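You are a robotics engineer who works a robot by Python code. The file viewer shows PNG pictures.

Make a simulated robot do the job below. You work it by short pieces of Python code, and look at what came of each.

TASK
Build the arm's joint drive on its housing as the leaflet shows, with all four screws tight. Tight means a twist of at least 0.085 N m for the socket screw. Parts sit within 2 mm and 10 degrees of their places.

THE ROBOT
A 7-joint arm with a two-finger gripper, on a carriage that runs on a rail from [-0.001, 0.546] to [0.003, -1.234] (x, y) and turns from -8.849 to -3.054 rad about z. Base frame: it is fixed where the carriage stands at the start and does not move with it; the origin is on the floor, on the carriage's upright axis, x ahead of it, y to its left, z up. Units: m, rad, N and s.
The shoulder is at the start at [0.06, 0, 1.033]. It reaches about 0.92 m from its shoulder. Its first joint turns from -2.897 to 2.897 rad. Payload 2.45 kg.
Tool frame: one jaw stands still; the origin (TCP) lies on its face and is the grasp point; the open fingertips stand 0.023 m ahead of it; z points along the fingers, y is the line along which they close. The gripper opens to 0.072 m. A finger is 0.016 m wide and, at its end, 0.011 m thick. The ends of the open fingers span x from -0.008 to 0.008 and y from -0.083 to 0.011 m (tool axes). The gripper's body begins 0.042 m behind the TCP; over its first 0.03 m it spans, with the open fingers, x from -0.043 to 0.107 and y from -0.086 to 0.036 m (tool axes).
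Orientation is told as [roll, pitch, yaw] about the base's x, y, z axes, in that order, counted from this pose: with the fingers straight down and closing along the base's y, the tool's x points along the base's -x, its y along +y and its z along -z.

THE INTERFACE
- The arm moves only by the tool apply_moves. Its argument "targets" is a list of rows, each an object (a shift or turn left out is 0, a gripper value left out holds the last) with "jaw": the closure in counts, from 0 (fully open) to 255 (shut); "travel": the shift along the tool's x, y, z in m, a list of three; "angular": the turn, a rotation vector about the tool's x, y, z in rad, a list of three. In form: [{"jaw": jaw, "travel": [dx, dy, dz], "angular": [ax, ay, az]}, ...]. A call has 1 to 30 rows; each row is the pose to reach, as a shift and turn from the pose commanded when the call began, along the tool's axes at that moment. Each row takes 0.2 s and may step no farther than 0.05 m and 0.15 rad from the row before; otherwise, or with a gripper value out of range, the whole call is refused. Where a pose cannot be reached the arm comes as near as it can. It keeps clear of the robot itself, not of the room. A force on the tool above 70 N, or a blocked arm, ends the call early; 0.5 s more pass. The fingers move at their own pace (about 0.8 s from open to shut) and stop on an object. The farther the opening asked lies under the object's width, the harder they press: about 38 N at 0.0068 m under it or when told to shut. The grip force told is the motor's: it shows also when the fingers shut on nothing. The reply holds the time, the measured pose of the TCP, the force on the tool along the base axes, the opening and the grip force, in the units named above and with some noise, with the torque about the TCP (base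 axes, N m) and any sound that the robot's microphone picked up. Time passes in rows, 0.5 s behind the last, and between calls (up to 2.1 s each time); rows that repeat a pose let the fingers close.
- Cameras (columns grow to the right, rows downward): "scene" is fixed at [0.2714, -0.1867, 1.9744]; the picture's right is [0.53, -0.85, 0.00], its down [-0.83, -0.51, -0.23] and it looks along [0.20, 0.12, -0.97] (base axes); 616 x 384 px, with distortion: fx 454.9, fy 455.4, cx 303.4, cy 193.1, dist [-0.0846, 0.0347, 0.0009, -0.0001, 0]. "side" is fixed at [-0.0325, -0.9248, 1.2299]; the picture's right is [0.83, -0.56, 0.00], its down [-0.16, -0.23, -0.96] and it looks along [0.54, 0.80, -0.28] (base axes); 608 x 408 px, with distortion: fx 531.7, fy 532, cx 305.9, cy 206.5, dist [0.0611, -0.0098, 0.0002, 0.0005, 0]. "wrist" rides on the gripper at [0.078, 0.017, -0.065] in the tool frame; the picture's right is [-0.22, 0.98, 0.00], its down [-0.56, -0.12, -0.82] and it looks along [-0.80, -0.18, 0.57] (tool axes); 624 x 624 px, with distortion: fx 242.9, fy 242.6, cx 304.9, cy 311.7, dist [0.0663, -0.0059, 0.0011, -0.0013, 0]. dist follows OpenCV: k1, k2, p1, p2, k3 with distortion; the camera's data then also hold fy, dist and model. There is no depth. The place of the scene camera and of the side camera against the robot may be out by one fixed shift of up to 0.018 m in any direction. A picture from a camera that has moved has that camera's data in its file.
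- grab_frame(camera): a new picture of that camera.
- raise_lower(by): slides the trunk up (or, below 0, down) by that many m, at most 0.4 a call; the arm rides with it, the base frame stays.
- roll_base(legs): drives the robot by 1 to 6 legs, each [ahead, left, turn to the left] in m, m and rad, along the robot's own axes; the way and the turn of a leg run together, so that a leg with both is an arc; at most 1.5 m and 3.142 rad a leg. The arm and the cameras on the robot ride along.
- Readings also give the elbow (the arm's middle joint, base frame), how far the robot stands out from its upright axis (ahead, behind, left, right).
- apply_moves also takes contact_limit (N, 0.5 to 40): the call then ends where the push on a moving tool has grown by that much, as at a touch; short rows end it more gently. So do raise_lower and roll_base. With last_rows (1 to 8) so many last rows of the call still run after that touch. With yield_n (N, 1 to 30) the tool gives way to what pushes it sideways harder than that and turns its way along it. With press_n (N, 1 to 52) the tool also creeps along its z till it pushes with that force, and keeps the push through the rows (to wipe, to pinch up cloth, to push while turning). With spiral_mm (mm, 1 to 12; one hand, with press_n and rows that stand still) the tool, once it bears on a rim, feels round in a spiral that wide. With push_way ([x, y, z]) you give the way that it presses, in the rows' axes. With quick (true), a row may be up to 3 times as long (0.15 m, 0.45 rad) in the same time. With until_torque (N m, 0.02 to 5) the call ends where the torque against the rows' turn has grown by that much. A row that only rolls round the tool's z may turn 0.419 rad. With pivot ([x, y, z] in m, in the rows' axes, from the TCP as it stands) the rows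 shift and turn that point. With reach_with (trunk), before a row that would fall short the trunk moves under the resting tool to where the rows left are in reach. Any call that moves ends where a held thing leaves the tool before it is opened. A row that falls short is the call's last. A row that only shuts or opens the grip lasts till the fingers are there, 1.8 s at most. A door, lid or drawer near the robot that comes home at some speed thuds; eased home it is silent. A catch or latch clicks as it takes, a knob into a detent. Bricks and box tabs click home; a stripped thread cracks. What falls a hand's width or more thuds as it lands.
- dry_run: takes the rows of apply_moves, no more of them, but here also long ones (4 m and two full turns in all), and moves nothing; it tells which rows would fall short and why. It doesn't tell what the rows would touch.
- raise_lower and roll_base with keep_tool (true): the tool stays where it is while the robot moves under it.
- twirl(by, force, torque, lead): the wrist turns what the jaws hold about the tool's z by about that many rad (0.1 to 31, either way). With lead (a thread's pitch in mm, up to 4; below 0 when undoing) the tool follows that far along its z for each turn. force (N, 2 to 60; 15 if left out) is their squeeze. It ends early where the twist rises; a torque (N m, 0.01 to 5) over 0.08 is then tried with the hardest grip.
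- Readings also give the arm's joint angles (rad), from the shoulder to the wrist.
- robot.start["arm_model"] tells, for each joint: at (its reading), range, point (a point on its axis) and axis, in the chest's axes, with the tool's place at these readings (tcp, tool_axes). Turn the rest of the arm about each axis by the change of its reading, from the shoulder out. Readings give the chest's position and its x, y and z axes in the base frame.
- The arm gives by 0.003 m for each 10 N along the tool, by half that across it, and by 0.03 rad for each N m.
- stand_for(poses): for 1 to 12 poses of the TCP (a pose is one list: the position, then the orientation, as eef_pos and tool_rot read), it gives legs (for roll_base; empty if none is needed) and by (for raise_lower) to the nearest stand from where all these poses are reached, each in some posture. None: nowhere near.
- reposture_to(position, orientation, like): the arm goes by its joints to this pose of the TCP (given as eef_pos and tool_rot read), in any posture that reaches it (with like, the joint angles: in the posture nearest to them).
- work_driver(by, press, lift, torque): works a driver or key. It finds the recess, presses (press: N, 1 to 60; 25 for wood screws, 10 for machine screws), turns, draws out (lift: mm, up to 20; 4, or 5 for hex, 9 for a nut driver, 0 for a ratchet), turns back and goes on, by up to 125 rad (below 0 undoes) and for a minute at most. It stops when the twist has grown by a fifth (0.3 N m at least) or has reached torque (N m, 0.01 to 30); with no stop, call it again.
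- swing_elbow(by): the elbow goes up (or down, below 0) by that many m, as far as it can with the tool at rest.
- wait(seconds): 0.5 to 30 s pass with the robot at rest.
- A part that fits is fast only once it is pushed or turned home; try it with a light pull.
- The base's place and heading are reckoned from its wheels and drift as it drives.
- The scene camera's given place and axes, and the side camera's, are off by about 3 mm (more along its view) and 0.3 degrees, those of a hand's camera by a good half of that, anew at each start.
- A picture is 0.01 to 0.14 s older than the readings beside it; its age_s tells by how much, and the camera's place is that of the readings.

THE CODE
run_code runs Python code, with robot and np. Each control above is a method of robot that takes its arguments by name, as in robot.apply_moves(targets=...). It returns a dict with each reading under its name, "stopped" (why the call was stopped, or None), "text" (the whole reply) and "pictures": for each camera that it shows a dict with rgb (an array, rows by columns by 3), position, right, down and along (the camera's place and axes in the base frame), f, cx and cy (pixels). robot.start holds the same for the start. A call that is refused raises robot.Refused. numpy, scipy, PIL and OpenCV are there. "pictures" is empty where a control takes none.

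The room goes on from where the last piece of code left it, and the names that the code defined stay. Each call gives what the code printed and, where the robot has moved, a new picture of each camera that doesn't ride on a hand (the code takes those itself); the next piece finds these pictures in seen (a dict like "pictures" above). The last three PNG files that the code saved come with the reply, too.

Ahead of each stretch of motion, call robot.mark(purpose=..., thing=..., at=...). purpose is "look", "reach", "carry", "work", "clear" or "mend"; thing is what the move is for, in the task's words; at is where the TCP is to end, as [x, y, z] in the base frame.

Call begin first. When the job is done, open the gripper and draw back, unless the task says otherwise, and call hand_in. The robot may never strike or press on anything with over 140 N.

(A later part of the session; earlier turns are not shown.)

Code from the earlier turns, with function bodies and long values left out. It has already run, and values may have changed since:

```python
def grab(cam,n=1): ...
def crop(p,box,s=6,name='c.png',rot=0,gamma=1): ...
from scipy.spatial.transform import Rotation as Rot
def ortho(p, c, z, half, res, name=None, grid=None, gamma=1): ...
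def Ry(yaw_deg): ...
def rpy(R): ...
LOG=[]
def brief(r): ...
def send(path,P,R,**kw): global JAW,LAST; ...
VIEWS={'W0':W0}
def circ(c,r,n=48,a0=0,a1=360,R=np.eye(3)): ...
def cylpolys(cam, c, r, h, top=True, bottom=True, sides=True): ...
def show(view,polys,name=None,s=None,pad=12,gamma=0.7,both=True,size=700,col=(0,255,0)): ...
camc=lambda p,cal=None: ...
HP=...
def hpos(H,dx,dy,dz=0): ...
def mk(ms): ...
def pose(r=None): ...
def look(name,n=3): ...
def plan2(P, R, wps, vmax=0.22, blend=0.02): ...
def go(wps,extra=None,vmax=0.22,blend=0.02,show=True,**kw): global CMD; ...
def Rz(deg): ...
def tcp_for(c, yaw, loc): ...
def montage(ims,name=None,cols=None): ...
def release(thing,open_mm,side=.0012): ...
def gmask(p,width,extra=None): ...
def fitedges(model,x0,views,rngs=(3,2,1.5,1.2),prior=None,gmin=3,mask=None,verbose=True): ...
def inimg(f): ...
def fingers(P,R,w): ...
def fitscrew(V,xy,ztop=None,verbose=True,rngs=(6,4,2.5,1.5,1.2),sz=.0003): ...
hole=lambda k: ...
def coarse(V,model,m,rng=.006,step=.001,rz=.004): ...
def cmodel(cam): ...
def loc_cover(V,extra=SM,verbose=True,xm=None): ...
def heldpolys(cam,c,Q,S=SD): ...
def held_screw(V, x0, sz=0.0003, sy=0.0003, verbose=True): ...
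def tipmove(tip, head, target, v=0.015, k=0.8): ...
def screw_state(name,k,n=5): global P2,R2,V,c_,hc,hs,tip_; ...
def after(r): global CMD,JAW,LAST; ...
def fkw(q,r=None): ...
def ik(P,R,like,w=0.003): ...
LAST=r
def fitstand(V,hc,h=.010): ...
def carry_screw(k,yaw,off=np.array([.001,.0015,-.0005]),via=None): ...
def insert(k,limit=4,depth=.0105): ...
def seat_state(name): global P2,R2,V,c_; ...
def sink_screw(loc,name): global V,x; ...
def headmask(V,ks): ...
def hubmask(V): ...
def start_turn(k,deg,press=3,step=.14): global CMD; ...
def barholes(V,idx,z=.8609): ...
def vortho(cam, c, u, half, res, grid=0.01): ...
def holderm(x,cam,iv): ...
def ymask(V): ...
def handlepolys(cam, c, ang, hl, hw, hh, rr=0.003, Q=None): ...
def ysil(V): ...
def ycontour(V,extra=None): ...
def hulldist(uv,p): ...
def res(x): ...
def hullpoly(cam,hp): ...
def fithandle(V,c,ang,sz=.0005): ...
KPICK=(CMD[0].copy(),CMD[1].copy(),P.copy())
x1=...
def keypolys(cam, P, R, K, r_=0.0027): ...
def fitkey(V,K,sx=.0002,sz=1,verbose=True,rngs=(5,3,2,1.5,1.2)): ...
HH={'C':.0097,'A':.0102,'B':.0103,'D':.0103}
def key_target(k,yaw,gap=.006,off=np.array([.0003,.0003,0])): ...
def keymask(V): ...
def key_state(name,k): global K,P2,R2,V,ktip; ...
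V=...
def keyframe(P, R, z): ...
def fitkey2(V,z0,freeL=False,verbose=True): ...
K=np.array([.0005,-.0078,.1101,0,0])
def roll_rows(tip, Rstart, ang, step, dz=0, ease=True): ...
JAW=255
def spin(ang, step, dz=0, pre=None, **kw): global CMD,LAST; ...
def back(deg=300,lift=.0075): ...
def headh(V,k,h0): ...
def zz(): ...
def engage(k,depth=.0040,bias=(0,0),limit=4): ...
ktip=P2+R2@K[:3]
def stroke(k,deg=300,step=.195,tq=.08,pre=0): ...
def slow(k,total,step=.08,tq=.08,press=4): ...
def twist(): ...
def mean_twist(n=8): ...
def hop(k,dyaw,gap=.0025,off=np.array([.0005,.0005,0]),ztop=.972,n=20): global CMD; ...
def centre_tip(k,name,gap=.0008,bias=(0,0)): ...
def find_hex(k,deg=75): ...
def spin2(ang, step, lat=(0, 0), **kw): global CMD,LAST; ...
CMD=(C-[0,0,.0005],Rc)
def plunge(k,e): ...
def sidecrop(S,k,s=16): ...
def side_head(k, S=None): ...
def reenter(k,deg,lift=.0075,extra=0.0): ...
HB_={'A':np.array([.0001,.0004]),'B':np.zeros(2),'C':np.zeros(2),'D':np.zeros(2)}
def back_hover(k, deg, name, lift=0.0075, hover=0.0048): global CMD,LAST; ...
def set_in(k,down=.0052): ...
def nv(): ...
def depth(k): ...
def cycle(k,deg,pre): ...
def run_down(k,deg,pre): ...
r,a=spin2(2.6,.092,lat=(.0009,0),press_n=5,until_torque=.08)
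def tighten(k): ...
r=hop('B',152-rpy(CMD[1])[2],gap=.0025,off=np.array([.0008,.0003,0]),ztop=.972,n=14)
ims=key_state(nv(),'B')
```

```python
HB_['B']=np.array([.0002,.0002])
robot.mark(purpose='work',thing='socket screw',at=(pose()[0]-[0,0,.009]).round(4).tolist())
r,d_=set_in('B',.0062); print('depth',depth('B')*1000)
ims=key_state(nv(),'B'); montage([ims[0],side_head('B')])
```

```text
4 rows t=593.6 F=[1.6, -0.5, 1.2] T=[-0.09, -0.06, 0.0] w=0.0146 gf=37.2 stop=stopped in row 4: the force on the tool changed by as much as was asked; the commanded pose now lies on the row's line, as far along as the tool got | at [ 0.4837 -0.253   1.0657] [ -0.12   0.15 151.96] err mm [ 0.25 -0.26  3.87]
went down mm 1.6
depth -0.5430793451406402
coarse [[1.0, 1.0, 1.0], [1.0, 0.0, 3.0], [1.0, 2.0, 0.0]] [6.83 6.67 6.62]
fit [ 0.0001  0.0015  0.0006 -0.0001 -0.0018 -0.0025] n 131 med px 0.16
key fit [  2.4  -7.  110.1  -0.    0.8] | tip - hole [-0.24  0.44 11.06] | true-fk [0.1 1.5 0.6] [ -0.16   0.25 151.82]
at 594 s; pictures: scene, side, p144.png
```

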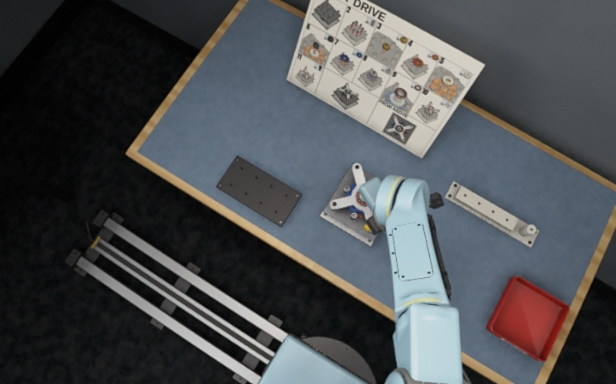

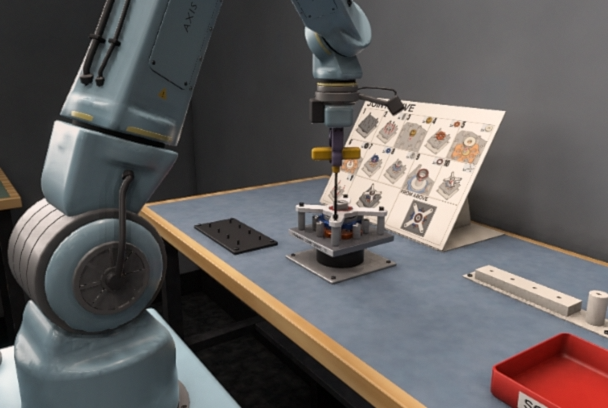

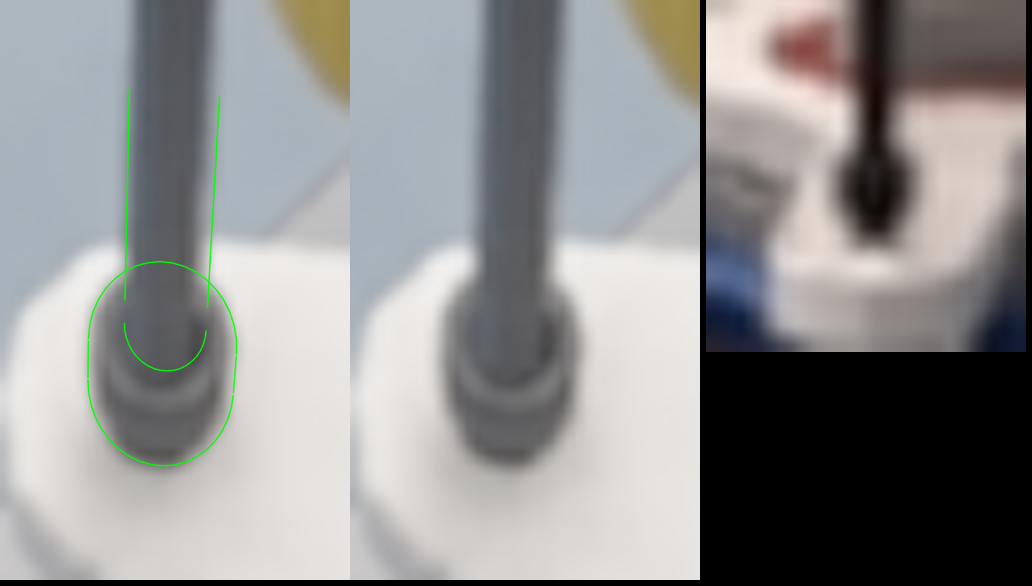

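```python
HB_['B']=np.array([.0000,.0002])
deg,pre=run_down('B',315,.0020); print(HH,deg,pre)
```

```text
29 rows, turned 5.498 t=600.2 F=[0.9, 0.7, 1.8] T=[0.06, -0.04, 0.01] w=0.0146 gf=38.3 stop=None | z 1.0628 1.0629 err [-0.4 -0.9 -0. ] [  -0.46    0.18 -162.85] j7 2.471 j3 -0.878
  head 9.42 depth 1.6
t=605.1 F=[0.4, 0.4, -0.8] T=[0.04, 0.01, -0.01] w=0.0146 gf=37.5 stop=None z 1.0674814709014022 [ -0.3    0.03 137.2 ] j7 -2.206
coarse [[1.0, 1.0, -1.0], [1.0, 0.0, 1.0], [1.0, 2.0, -2.0]] [6.99 6.91 6.8 ]
fit [ 0.0008  0.0012 -0.0006 -0.0015 -0.0005 -0.0008] n 119 med px 0.12
key fit [  2.   -7.2 110.1  -0.   -1.3] | tip - hole [-0.12  0.8  12.17] | true-fk [ 0.8  1.2 -0.6] [ -0.25   0.11 137.16]
  hover gap 3.1
4 rows t=606.1 F=[0.5, -0.6, 4.7] T=[0.01, -0.04, -0.01] w=0.0146 gf=38.5 stop=None | at [ 0.4819 -0.2512  1.0634] [ -0.31   0.08 137.12] err mm [-0.1   0.67  3.21]
went down mm 4.6
  depth 1.6
coarse [[1.0, 1.0, -2.0], [1.0, 0.0, 0.0], [1.0, 0.0, -1.0]] [6.79 6.76 6.72]
fit [ 0.0005  0.0008 -0.0007 -0.0018  0.0003 -0.0018] n 119 med px 0.14
key fit [  1.1  -7.5 110.1  -0.   -3.8] | tip - hole [-0.19  0.27  7.51] | true-fk [ 0.5  0.7 -0.7] [ -0.22   0.14 137.02]
  off mm [-0.19  0.07]
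28 rows, turned 5.236 t=612.2 F=[0.7, 0.5, 4.4] T=[0.02, -0.04, 0.01] w=0.0146 gf=38.4 stop=None | z 1.063 1.0619 err [0.7 0.1 3.9] [  -0.12    0.41 -162.62] j7 2.431 j3 -0.941
  head 8.59 depth 1.1
t=617.2 F=[1.9, 0.6, -0.3] T=[-0.01, -0.14, 0.03] w=0.0146 gf=37.9 stop=None z 1.063980613299761 [ -0.17   0.09 151.92] j7 -2.454
coarse [[0.0, 1.0, 0.0], [0.0, 0.0, 2.0], [0.0, 1.0, 1.0]] [6.94 6.84 6.8 ]
fit [-0.0004  0.0012  0.0002 -0.0003 -0.0022 -0.0018] n 131 med px 0.15
key fit [  2.2  -7.1 110.1  -0.   -0.1] | tip - hole [-0.18  0.37  9.46] | true-fk [-0.4  1.2  0.2] [ -0.21   0.21 151.82]
  hover gap 0.4
3 rows t=618.6 F=[1.4, 0.6, 0.3] T=[0.04, -0.06, 0.02] w=0.0146 gf=37.8 stop=stopped in row 3: the force on the tool changed by as much as was asked; the commanded pose now lies on the row's line, as far along as the tool got | at [ 0.4844 -0.2531  1.0625] [ -0.19  -0.   151.84] err mm [0.88 0.13 3.01]
went down mm 1.6
  depth 1.2
coarse [[0.0, 0.0, 1.0], [0.0, 1.0, 0.0], [0.0, 1.0, -1.0]] [6.87 6.85 6.84]
fit [-0.0002  0.001  -0.0005  0.0004 -0.0015 -0.0011] n 130 med px 0.16
key fit [  1.2  -7.5 110.1  -0.   -3.8] | tip - hole [-0.05  0.26  6.86] | true-fk [-0.2  1.1 -0.5] [ -0.25   0.06 151.78]
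  off mm [-0.05  0.06]
29 rows, turned 5.498 t=625.2 F=[-0.5, 0.2, 2.4] T=[-0.01, 0.05, -0.03] w=0.0146 gf=37.9 stop=None | z 1.0618 1.0612 err [1.9 0.5 1. ] [  -0.32   -0.53 -163.21] j7 2.436 j3 -0.927
  head 7.72 depth 1.2
t=630.4 F=[0.1, 0.4, -0.3] T=[0.06, 0.02, 0.01] w=0.0146 gf=38.0 stop=None z 1.064443101045589 [ -0.29  -0.08 137.09] j7 -2.211
coarse [[-1.0, -1.0, -1.0], [-1.0, -2.0, 1.0], [-1.0, 0.0, -2.0]] [6.76 6.66 6.64]
fit [-0.0008  0.0001 -0.0014 -0.0022  0.0003 -0.0027] n 118 med px 0.14
key fit [  1.9  -7.1 110.1  -0.    0.1] | tip - hole [ 0.09 -0.2   8.85] | true-fk [-0.8  0.1 -1.4] [ -0.19  -0.   136.94]
  hover gap 1.7
3 rows t=631.8 F=[1.0, -0.6, 0.4] T=[0.03, -0.05, -0.01] w=0.0146 gf=37.2 stop=stopped in row 3: the force on the tool changed by as much as was asked; the commanded pose now lies on the row's line, as far along as the tool got | at [ 0.4833 -0.2505  1.0622] [ -0.21  -0.06 137.09] err mm [1.36 1.09 2.84]
went down mm 2.6
  depth 0.8
coarse [[0.0, 0.0, -2.0], [0.0, -1.0, -1.0], [0.0, -1.0, 0.0]] [6.91 6.87 6.86]
fit [-0.0004 -0.     -0.0009 -0.0018  0.     -0.0032] n 114 med px 0.16
key fit [  1.1  -7.4 110.1  -0.   -2.5] | tip - hole [-0.02  0.28  6.05] | true-fk [-0.4 -0.  -0.9] [ -0.13   0.   136.9 ]
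  off mm [-0.02  0.08]
28 rows, turned 5.236 t=637.7 F=[-0.6, -1.3, 8.1] T=[-0.1, 0.08, 0.01] w=0.0146 gf=37.9 stop=None | z 1.0596 1.0598 err [0.7 0.8 0.5] [   0.01   -0.21 -162.67] j7 2.429 j3 -0.935
  head 6.88 depth 2.2
t=642.9 F=[-0.1, -0.2, -1.0] T=[0.01, 0.0, -0.01] w=0.0146 gf=37.9 stop=None z 1.0640931360865138 [ -0.25  -0.18 136.97] j7 -2.208
coarse [[0.0, 0.0, 1.0], [0.0, -1.0, 2.0], [0.0, 1.0, -1.0]] [6.83 6.78 6.72]
fit [-0.0001  0.0008  0.0003 -0.0017 -0.0004 -0.0036] n 118 med px 0.16
key fit [  1.8  -7.2 110.1  -0.   -1.8] | tip - hole [-1.09  1.27  9.32] | true-fk [-0.1  0.8  0.3] [ -0.19  -0.1  136.76]
  hover gap 2.2
4 rows t=643.9 F=[-0.1, 1.3, 1.0] T=[0.11, 0.01, -0.01] w=0.0146 gf=37.8 stop=None | at [ 0.4826 -0.2524  1.06  ] [ -0.32  -0.4  136.82] err mm [-0.2  -0.03  0.12]
went down mm 4.3
  depth 2.1
coarse [[1.0, 1.0, 0.0], [1.0, 2.0, -1.0], [1.0, 0.0, 2.0]] [6.85 6.75 6.71]
fit [ 0.0005  0.0012  0.0004 -0.0011 -0.0008 -0.0008] n 113 med px 0.17
key fit [  1.1  -7.4 110.1  -0.   -3.1] | tip - hole [-0.    0.17  5.24] | true-fk [0.5 1.2 0.4] [ -0.3   -0.33 136.78]
  off mm [-0.   -0.03]
{'C': 0.0062, 'A': 0.0063, 'B': np.float64(0.0068833333333333325), 'D': 0.0063} 300 0.0002
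at 644 s; pictures: scene, side, p145.png
```

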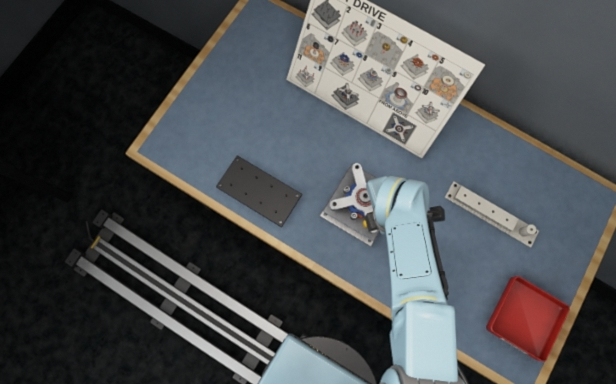

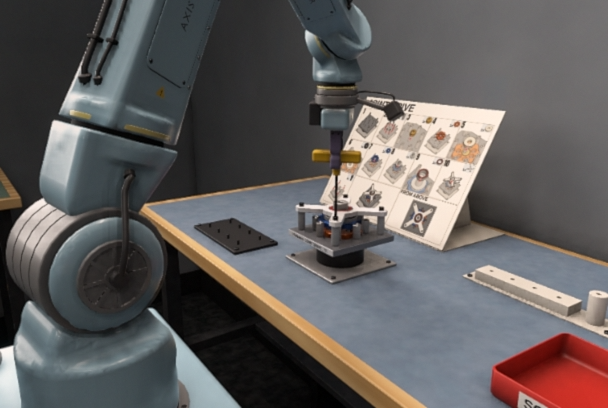

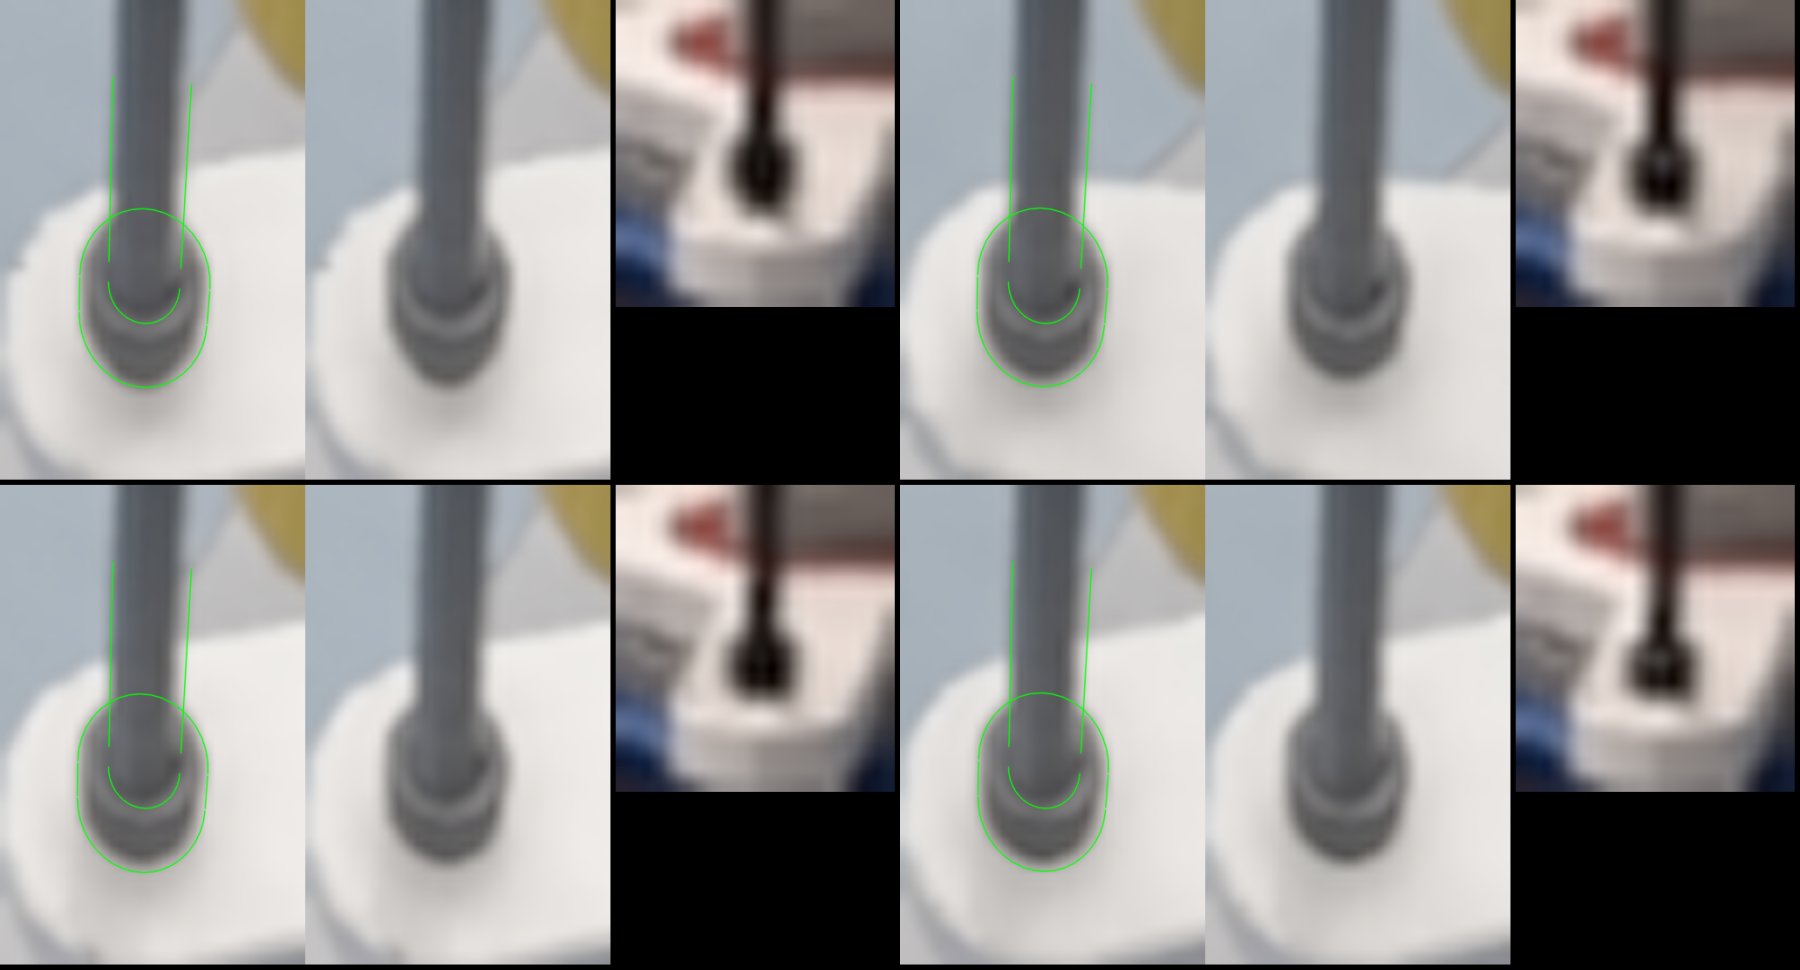

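```python
r,a=spin2(2.6,.092,lat=(0,.0004),press_n=5,until_torque=.08); HH['B']-=a/2/np.pi*.001
if not r['stopped']:
    r,a=spin2(2.4,.092,press_n=5,until_torque=.08); HH['B']-=a/2/np.pi*.001
print(r['stopped'],HH['B'],depth('B')*1000)
if r['stopped'] and depth('B')>.001: tighten('B')
montage([side_head('B')])
```

```text
30 rows, turned 2.6 t=650.3 F=[0.5, 0.4, 5.5] T=[-0.05, -0.08, 0.04] w=0.0146 gf=37.9 stop=None | z 1.0598 1.0591 err [-1. -0.  1.] [  0.29  -0.36 -12.  ] j7 0.208 j3 -0.227
28 rows, turned 0.22 t=651.6 F=[0.5, 0.5, 1.5] T=[0.01, 0.04, -0.04] w=0.0146 gf=38.1 stop=stopped in row 5: the torque grew by the amount asked; the commanded pose is now the measured one | z 1.0594 1.0602 err [0. 0. 0.] [  0.35   0.15 -24.59] j7 0.394 j3 -0.271
stopped in row 5: the torque grew by the amount asked; the commanded pose is now the measured one 0.006434469127558304 1.6138701015320223
10 rows, turned 0.25 t=655.9 F=[0.3, -0.4, -0.8] T=[-0.06, 0.04, 0.23] w=0.0146 gf=38.0 stop=None | z 1.0597 1.0597 err [-0.7  1.7  1.1] [  0.05  -0.1  -38.89] j7 0.625 j3 -0.328
   twist 0.226
   Tz [0.18, 0.17] F [ 0.4  0.3 -0.2] twist 0.174
at 657 s; pictures: scene, side, p146.png
```

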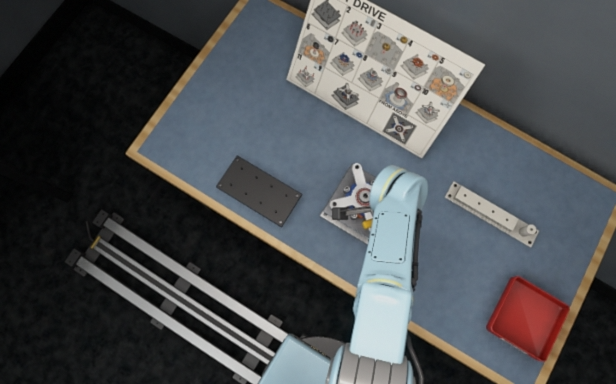

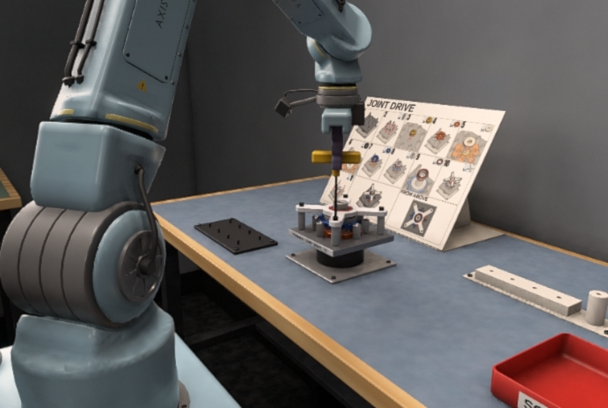

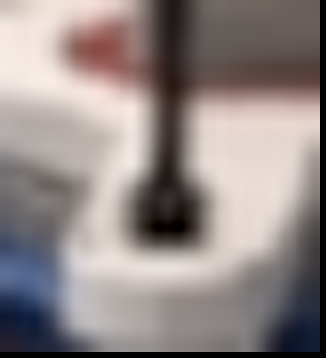

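```python
HH['B']=.0063
C,Rc=CMD; t0=C+Rc@K[:3]
pre=[(t0+[0,0,dz_]-Rz(a_)@Rc@K[:3],Rz(a_)@Rc,JAW) for dz_,a_ in((.0005,3),(.004,3.5),(.010,4))]
Th=tcp_for([.7014,-.5838,.888+.0055],0.4,K[:3])+[.001,.0015,0]; print(Th)
robot.mark(purpose='carry',thing='hex key',at=(Th-[0,0,.049]).round(4).tolist())
path=pre+plan2(pre[-1][0],pre[-1][1],[{'p':np.r_[pre[-1][0][:2],1.082],'v':.08,'b':.008},{'p':np.r_[.58,-.39,1.082],'R':Ry(-15),'b':.05},{'p':Th+[0,0,.03],'R':Ry(.4),'b':.02},{'p':Th,'v':.035}],vmax=.22)
r=send(path,C,Rc); CMD=(path[-1][0],path[-1][1]); print(len(path),brief(r),(pose()[0]-CMD[0])*1000,rpy(pose()[1]))
def holder_state(name):
    global V,x1,ktip
    V=look(name,5); P,R=pose(); m=gmask(V,V['width'])|ymask(V)|keymask(V)
    f=lambda x,cam,iv:cylpolys(cam,[x[0],x[1],x[2]],.012,.045,top='far')+[circ([x[0],x[1],x[2]-.0003],x[3],16,110,250)]
    x1=fitedges(f,[.7014,-.584,.888,.0037],[V],mask=inimg(mk([m])),rngs=(6,4,2.5,1.5),prior=lambda y:np.r_[(y[2]-.888)/.0002,(y[3]-.0037)/.0005],gmin=2)
    Kn,pl=fitkey(V,K,sx=.002,sz=.0002,rngs=(2.5,1.5,1.2),verbose=False); ktip=P+R@K[:3]; print('key fit',(Kn*1000).round(1),'tip - holder',((ktip-x1[:3])*1000).round(2),rpy(R).round(2))
    return show(V,f(x1,camc(V),0)+[p[len(p)//2:] if len(p)==16 else p for p in keypolys(camc(V),P,R,K)],size=700,gamma=.7)
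montage([holder_state(nv())])
S4=grab('side',12); D4=grab('scene',12)
montage([np.hstack([side_head(k,S4) for k in 'ABCD']),crop(S4,(280,180,410,290),8,None)],cols=1)
```

```text
[ 0.7033 -0.5746  1.0036]
20 t=661.2 F=[0.5, -0.2, -0.8] T=[0.02, -0.01, -0.01] w=0.0146 gf=37.7 stop=None [-0.844   0.7911 -0.0317] [-0.4955  0.1333  0.2171]
fit [ 0.7017 -0.5841  0.888   0.0037] n 69 med px 0.29
key fit [  1.1  -7.4 110.1  -0.   -1.1] tip - holder [-0.44  1.64  5.56] [-0.5   0.13  0.22]
at 661 s; pictures: scene, side, p147.png, p148.png
```

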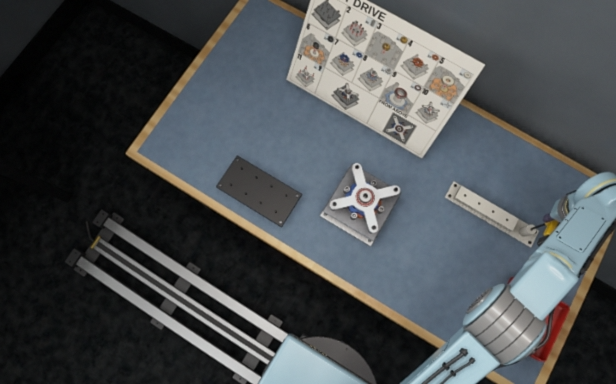

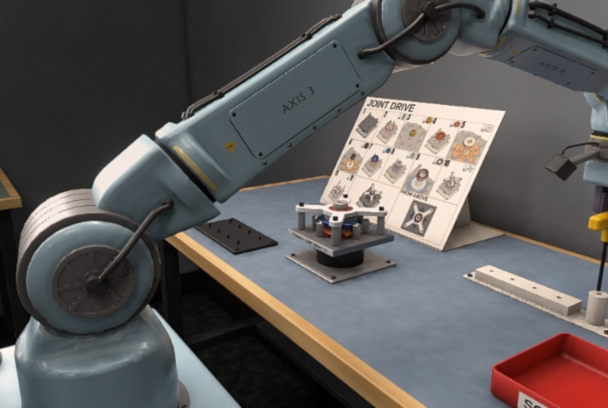

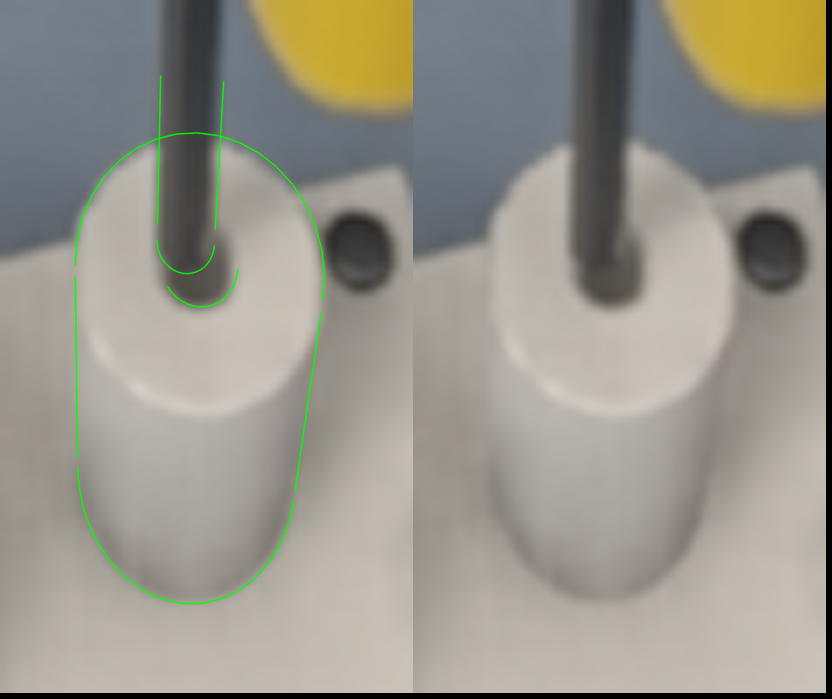

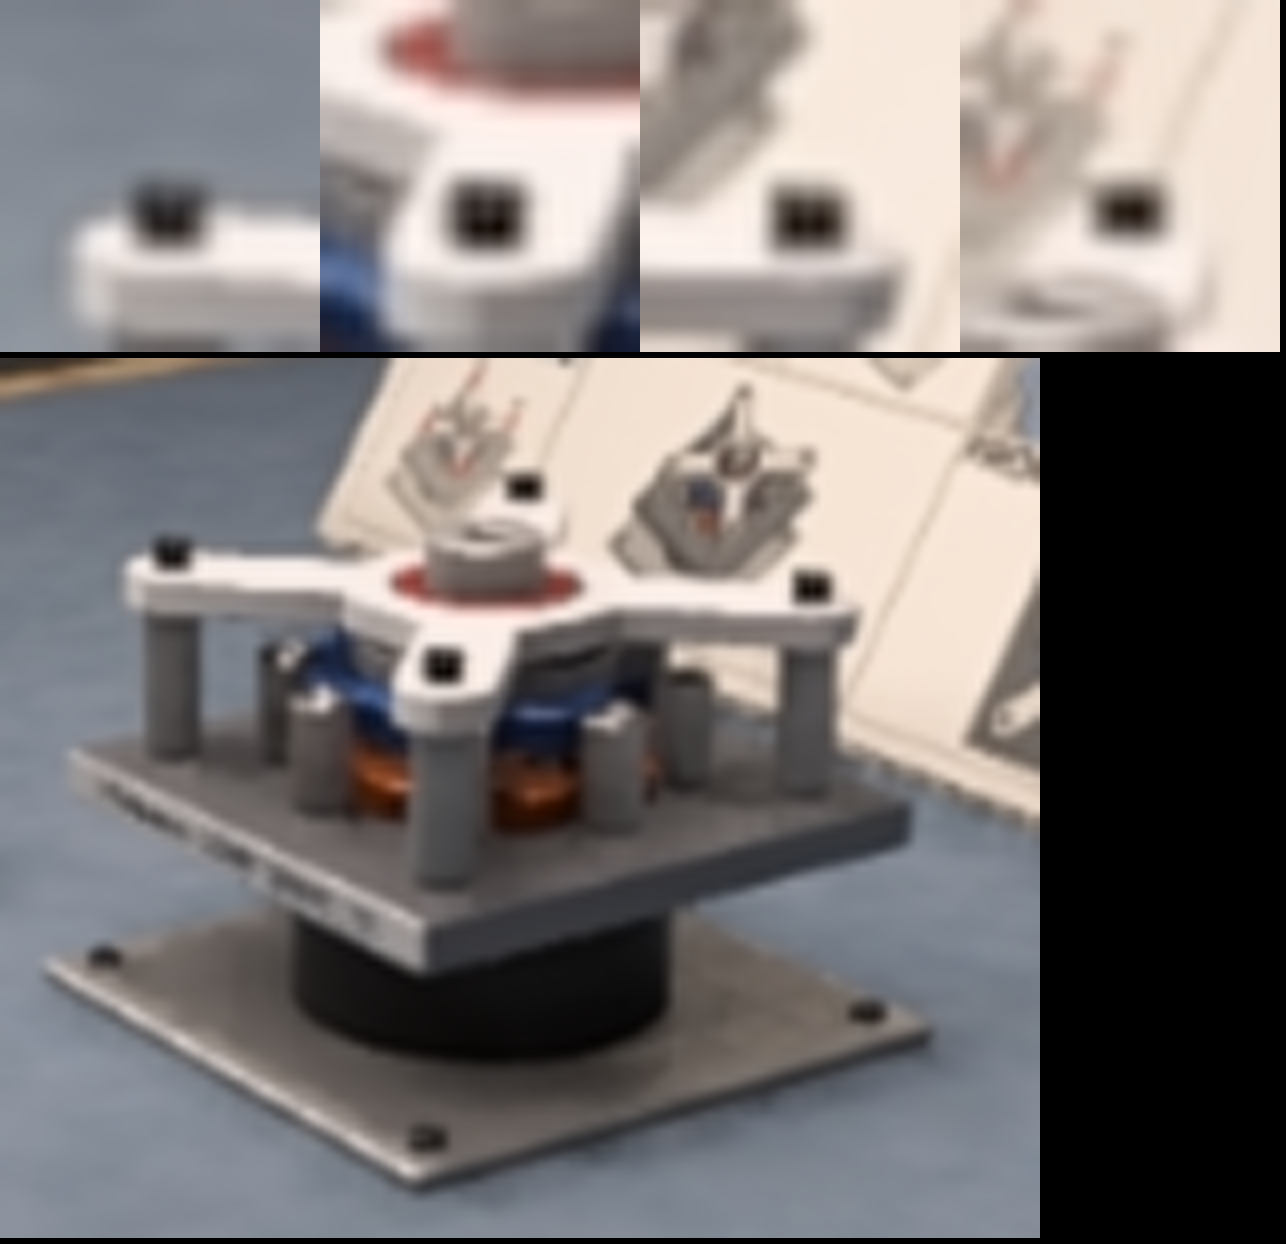

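```python
P,R=pose(); C,Rc=CMD; Q=Ry(rpy(R)[2])@R.T; Q=Rot.from_rotvec(Rot.from_matrix(Q).as_rotvec()*.8).as_matrix()
d=x1[:3]+[0,0,.002]-ktip; d[:2]*=.8
r=go([{'p':C+d+Q@(P-ktip)-(P-ktip),'R':Q@Rc,'v':.01}])
a=holder_state(nv()); montage([a])
e=(ktip-x1[:3])[:2]
if np.linalg.norm(e)<.0012:
    C=CMD[0]; l=np.r_[-e*(.8 if np.linalg.norm(e)>.0003 else 0),0]; dz=zz()-.9546
    r=go([{'p':C+l-[0,0,.0006],'v':.006,'b':.0002},{'p':C+l-[0,0,.006],'v':.01,'b':.0005},{'p':C+l-[0,0,dz+.0008],'v':.025}],contact_limit=6); print('z',zz(),'pick z',KPICK[2][2])
```

```text
3 rows t=662.0 F=[0.4, -0.3, -0.1] T=[-0.01, 0.02, 0.02] w=0.0146 gf=38.0 stop=None | at [ 0.7032 -0.576   1.0021] [ 0.16 -0.04  0.67] err mm [-0.26  0.64  2.05]
fit [ 0.701  -0.5847  0.888   0.0038] n 75 med px 0.32
key fit [  1.1  -7.4 110.1  -0.   -1.2] tip - holder [1.35 1.31 4.05] [ 0.16 -0.04  0.67]
at 662 s; pictures: scene, side, p149.png
```

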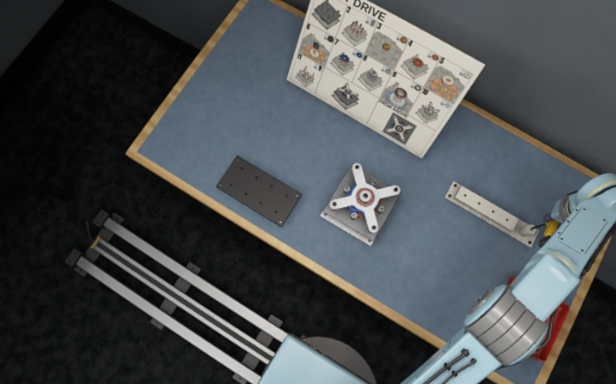

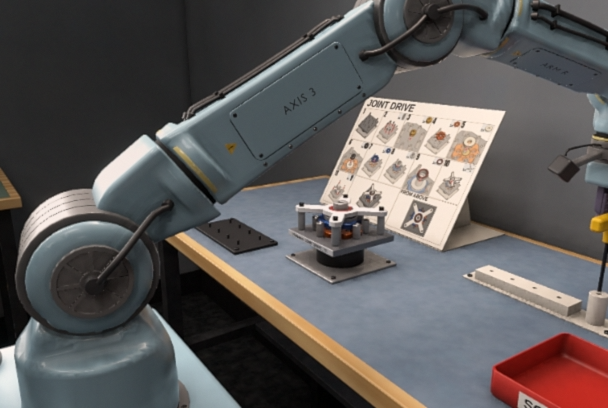

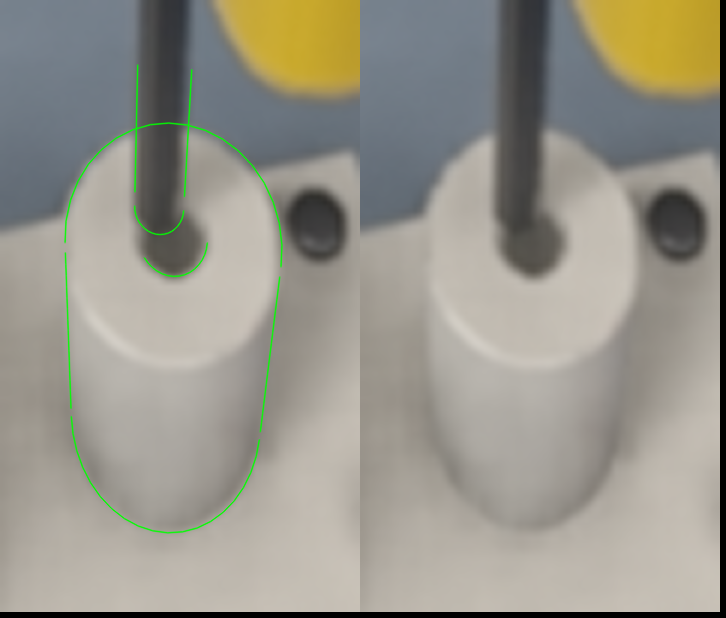

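```python
print(LAST['eef_pos']); C=CMD[0]; l=np.array([-.0008,-.0011,0]); dz=C[2]-.9540
r=go([{'p':C+l-[0,0,.001],'v':.006,'b':.0002},{'p':C+l-[0,0,.006],'v':.01,'b':.0005},{'p':C+l-[0,0,dz],'v':.025}],contact_limit=6); print('z',zz(),'pick z',KPICK[2][2])
montage([holder_state(nv())]) if r['stopped'] and zz()>.99 else None
V=look(nv()); montage([crop(V,(230,130,350,330),4,None,rot=2),crop(VIEWS['W110'],(230,130,350,330),4,None,rot=2)])
```

```text
[0.7047, -0.5748, 1.0026]
13 rows t=665.0 F=[-0.2, -0.2, -0.1] T=[-0.01, -0.01, 0.0] w=0.0146 gf=38.0 stop=None | at [ 0.7021 -0.5781  0.956 ] [ 0.18 -0.08  0.64] err mm [-0.62 -0.3   1.98]
z 0.9562886163973853 pick z 0.9540260286829287
at 665 s; pictures: scene, side, p150.png
```

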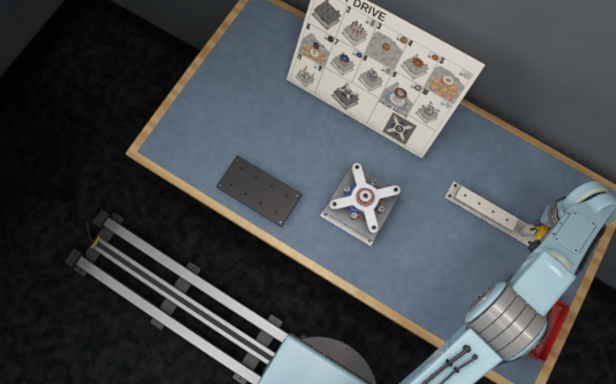

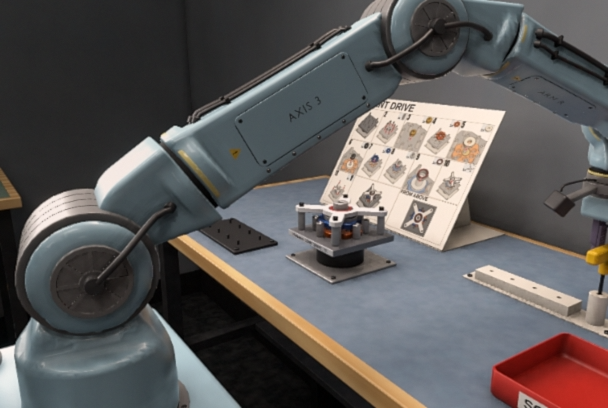

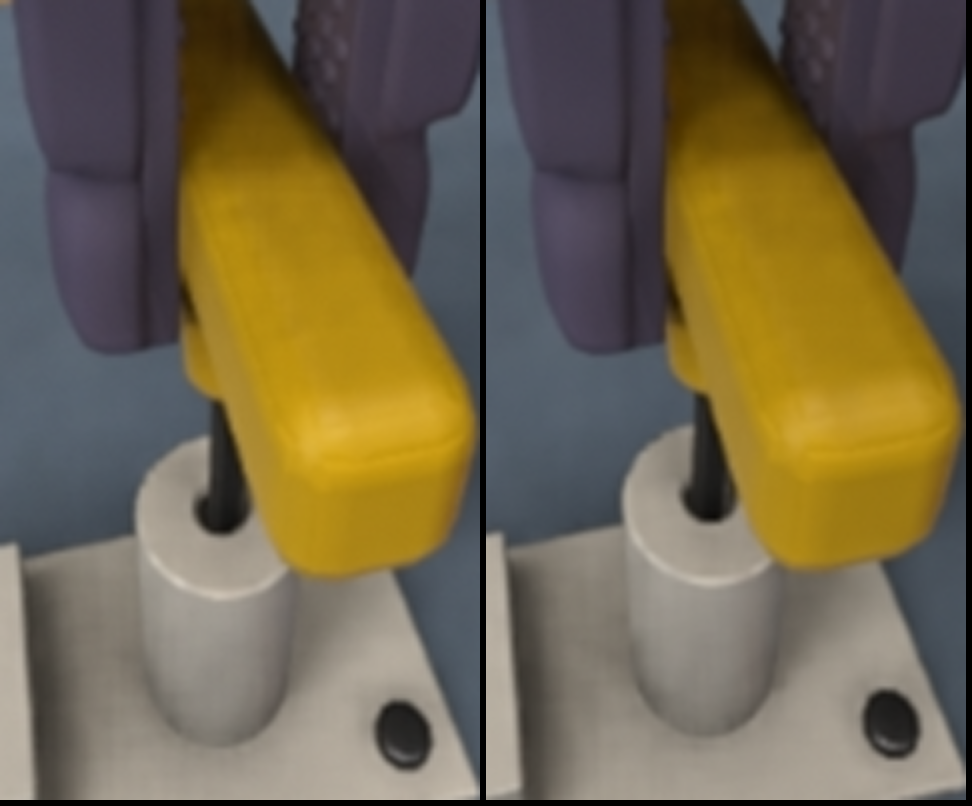

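```python
C=CMD[0]; r=go([{'p':C-[0,0,.0028],'v':.008}],contact_limit=4)
S=release('hex key',34,side=.003)
end=np.array([.60,-.56,1.09]); robot.mark(purpose='clear',thing='hex key',at=end.tolist())
r=go([{'p':S+[0,0,.002],'v':.03,'b':.001},{'p':S+[0,0,.065],'v':.10,'b':.02},{'p':end,'jaw':0}])
V=look(nv()); S5=grab('side',12); D5=grab('scene',12)
montage([crop(V,(0,0,624,624),1,None,rot=2),crop(S5,(520,220,608,345),5,None),crop(VIEWS['D'],(520,220,608,345),5,None)])
montage([ortho(camc(D5),hpos(HP,0,0,0)[:2],.945,.085,.00025),crop(D5,(378,108,424,150),14,None)])
montage([crop(D5,(0,0,616,384),1,None),crop(robot.start['pictures']['scene'],(0,0,616,384),1,None)])
```

```text
2 rows t=665.6 F=[0.0, -0.4, 0.1] T=[0.02, 0.01, -0.01] w=0.0146 gf=38.3 stop=None | at [ 0.7022 -0.5784  0.9541] [ 0.08 -0.07  0.7 ] err mm [-0.46 -0.67  2.87]
10 rows t=668.9 F=[0.4, -0.5, 0.5] T=[0.01, -0.01, -0.02] w=0.0718 gf=0.0 stop=None | at [ 0.6007 -0.559   1.0916] [ 0.17 -0.07  0.66] err mm [0.66 1.01 1.56]
at 669 s; pictures: scene, side, p151.png, p152.png, p153.png
```

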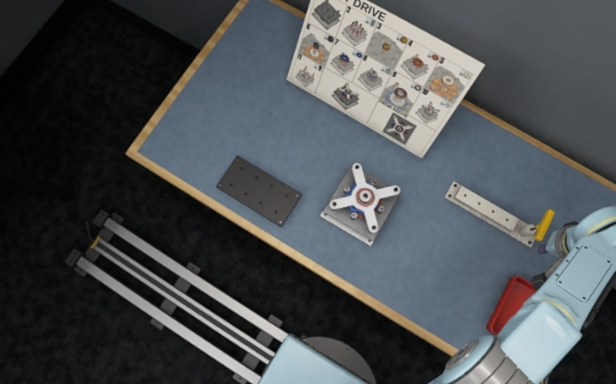

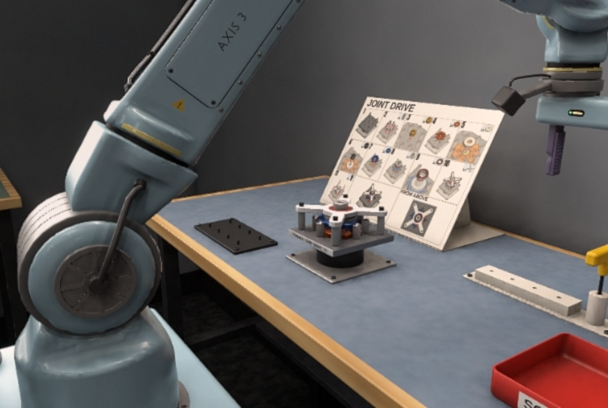

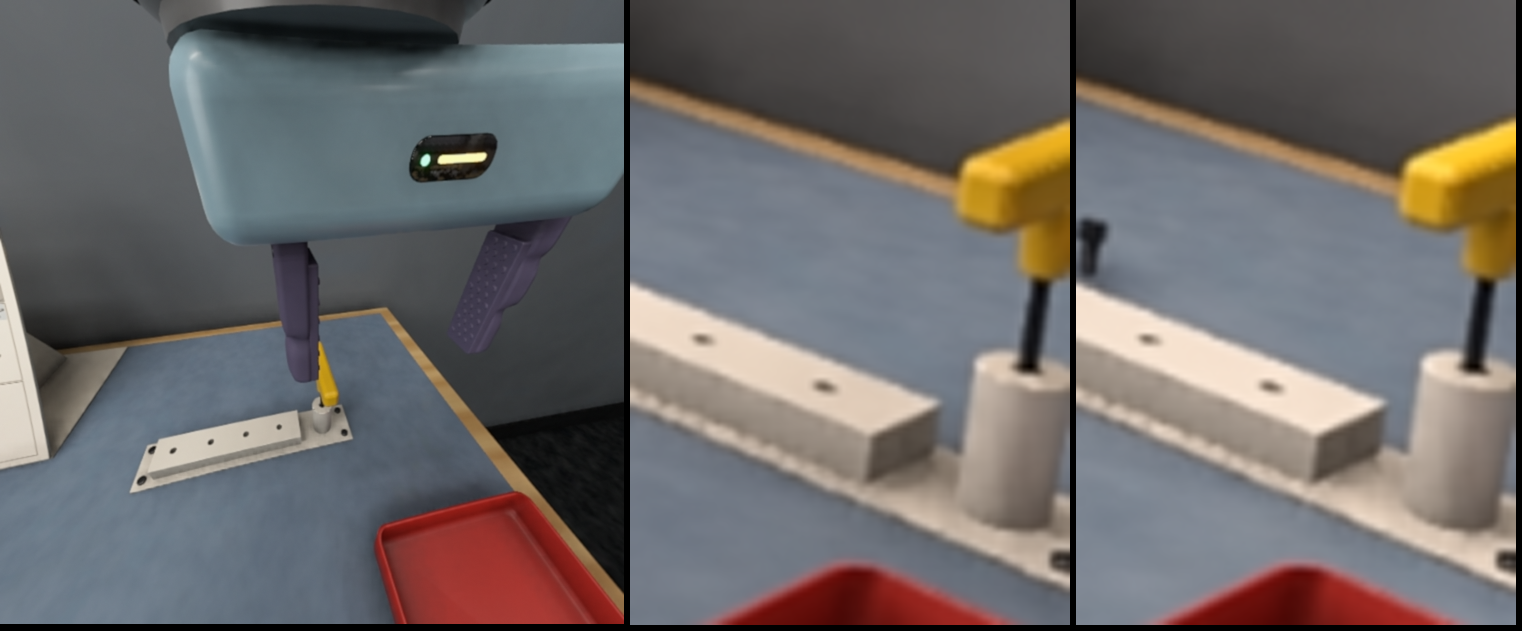

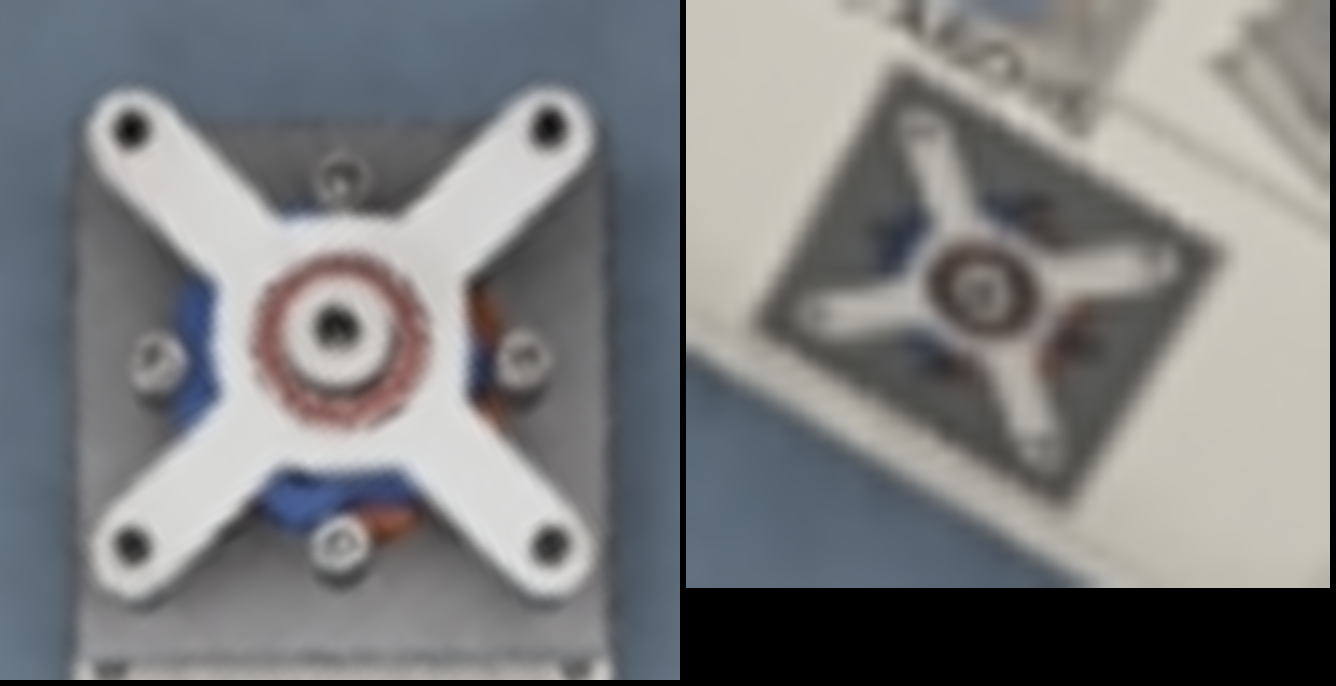

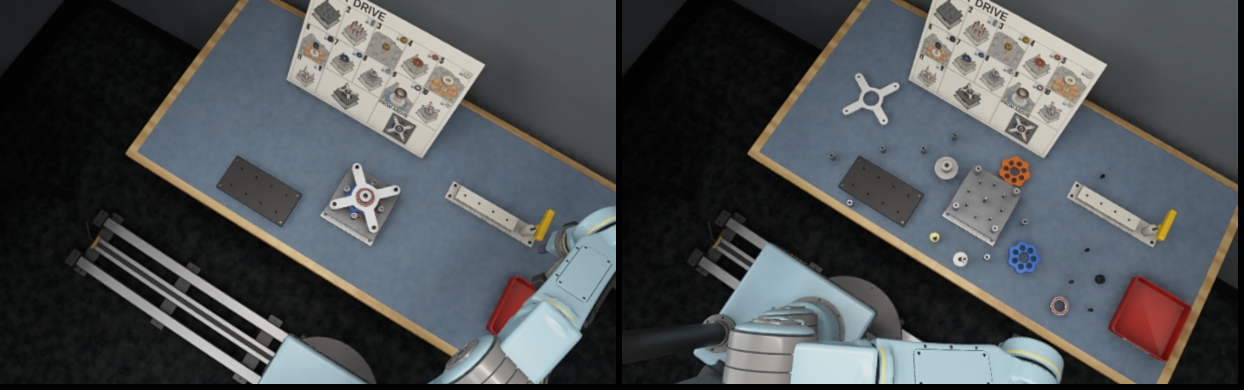

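```python
import re
hits=[(t.split('\n')[0],l) for t in LOG for l in t.split('\n') if re.search('sound|crack|thud|click|heard',l,re.I)]
print(len(LOG),hits)
```

```text
219 []
at 669 s; pictures: none, as the robot has not moved
```

Request:
hand_in()

```text
Handed in.
```

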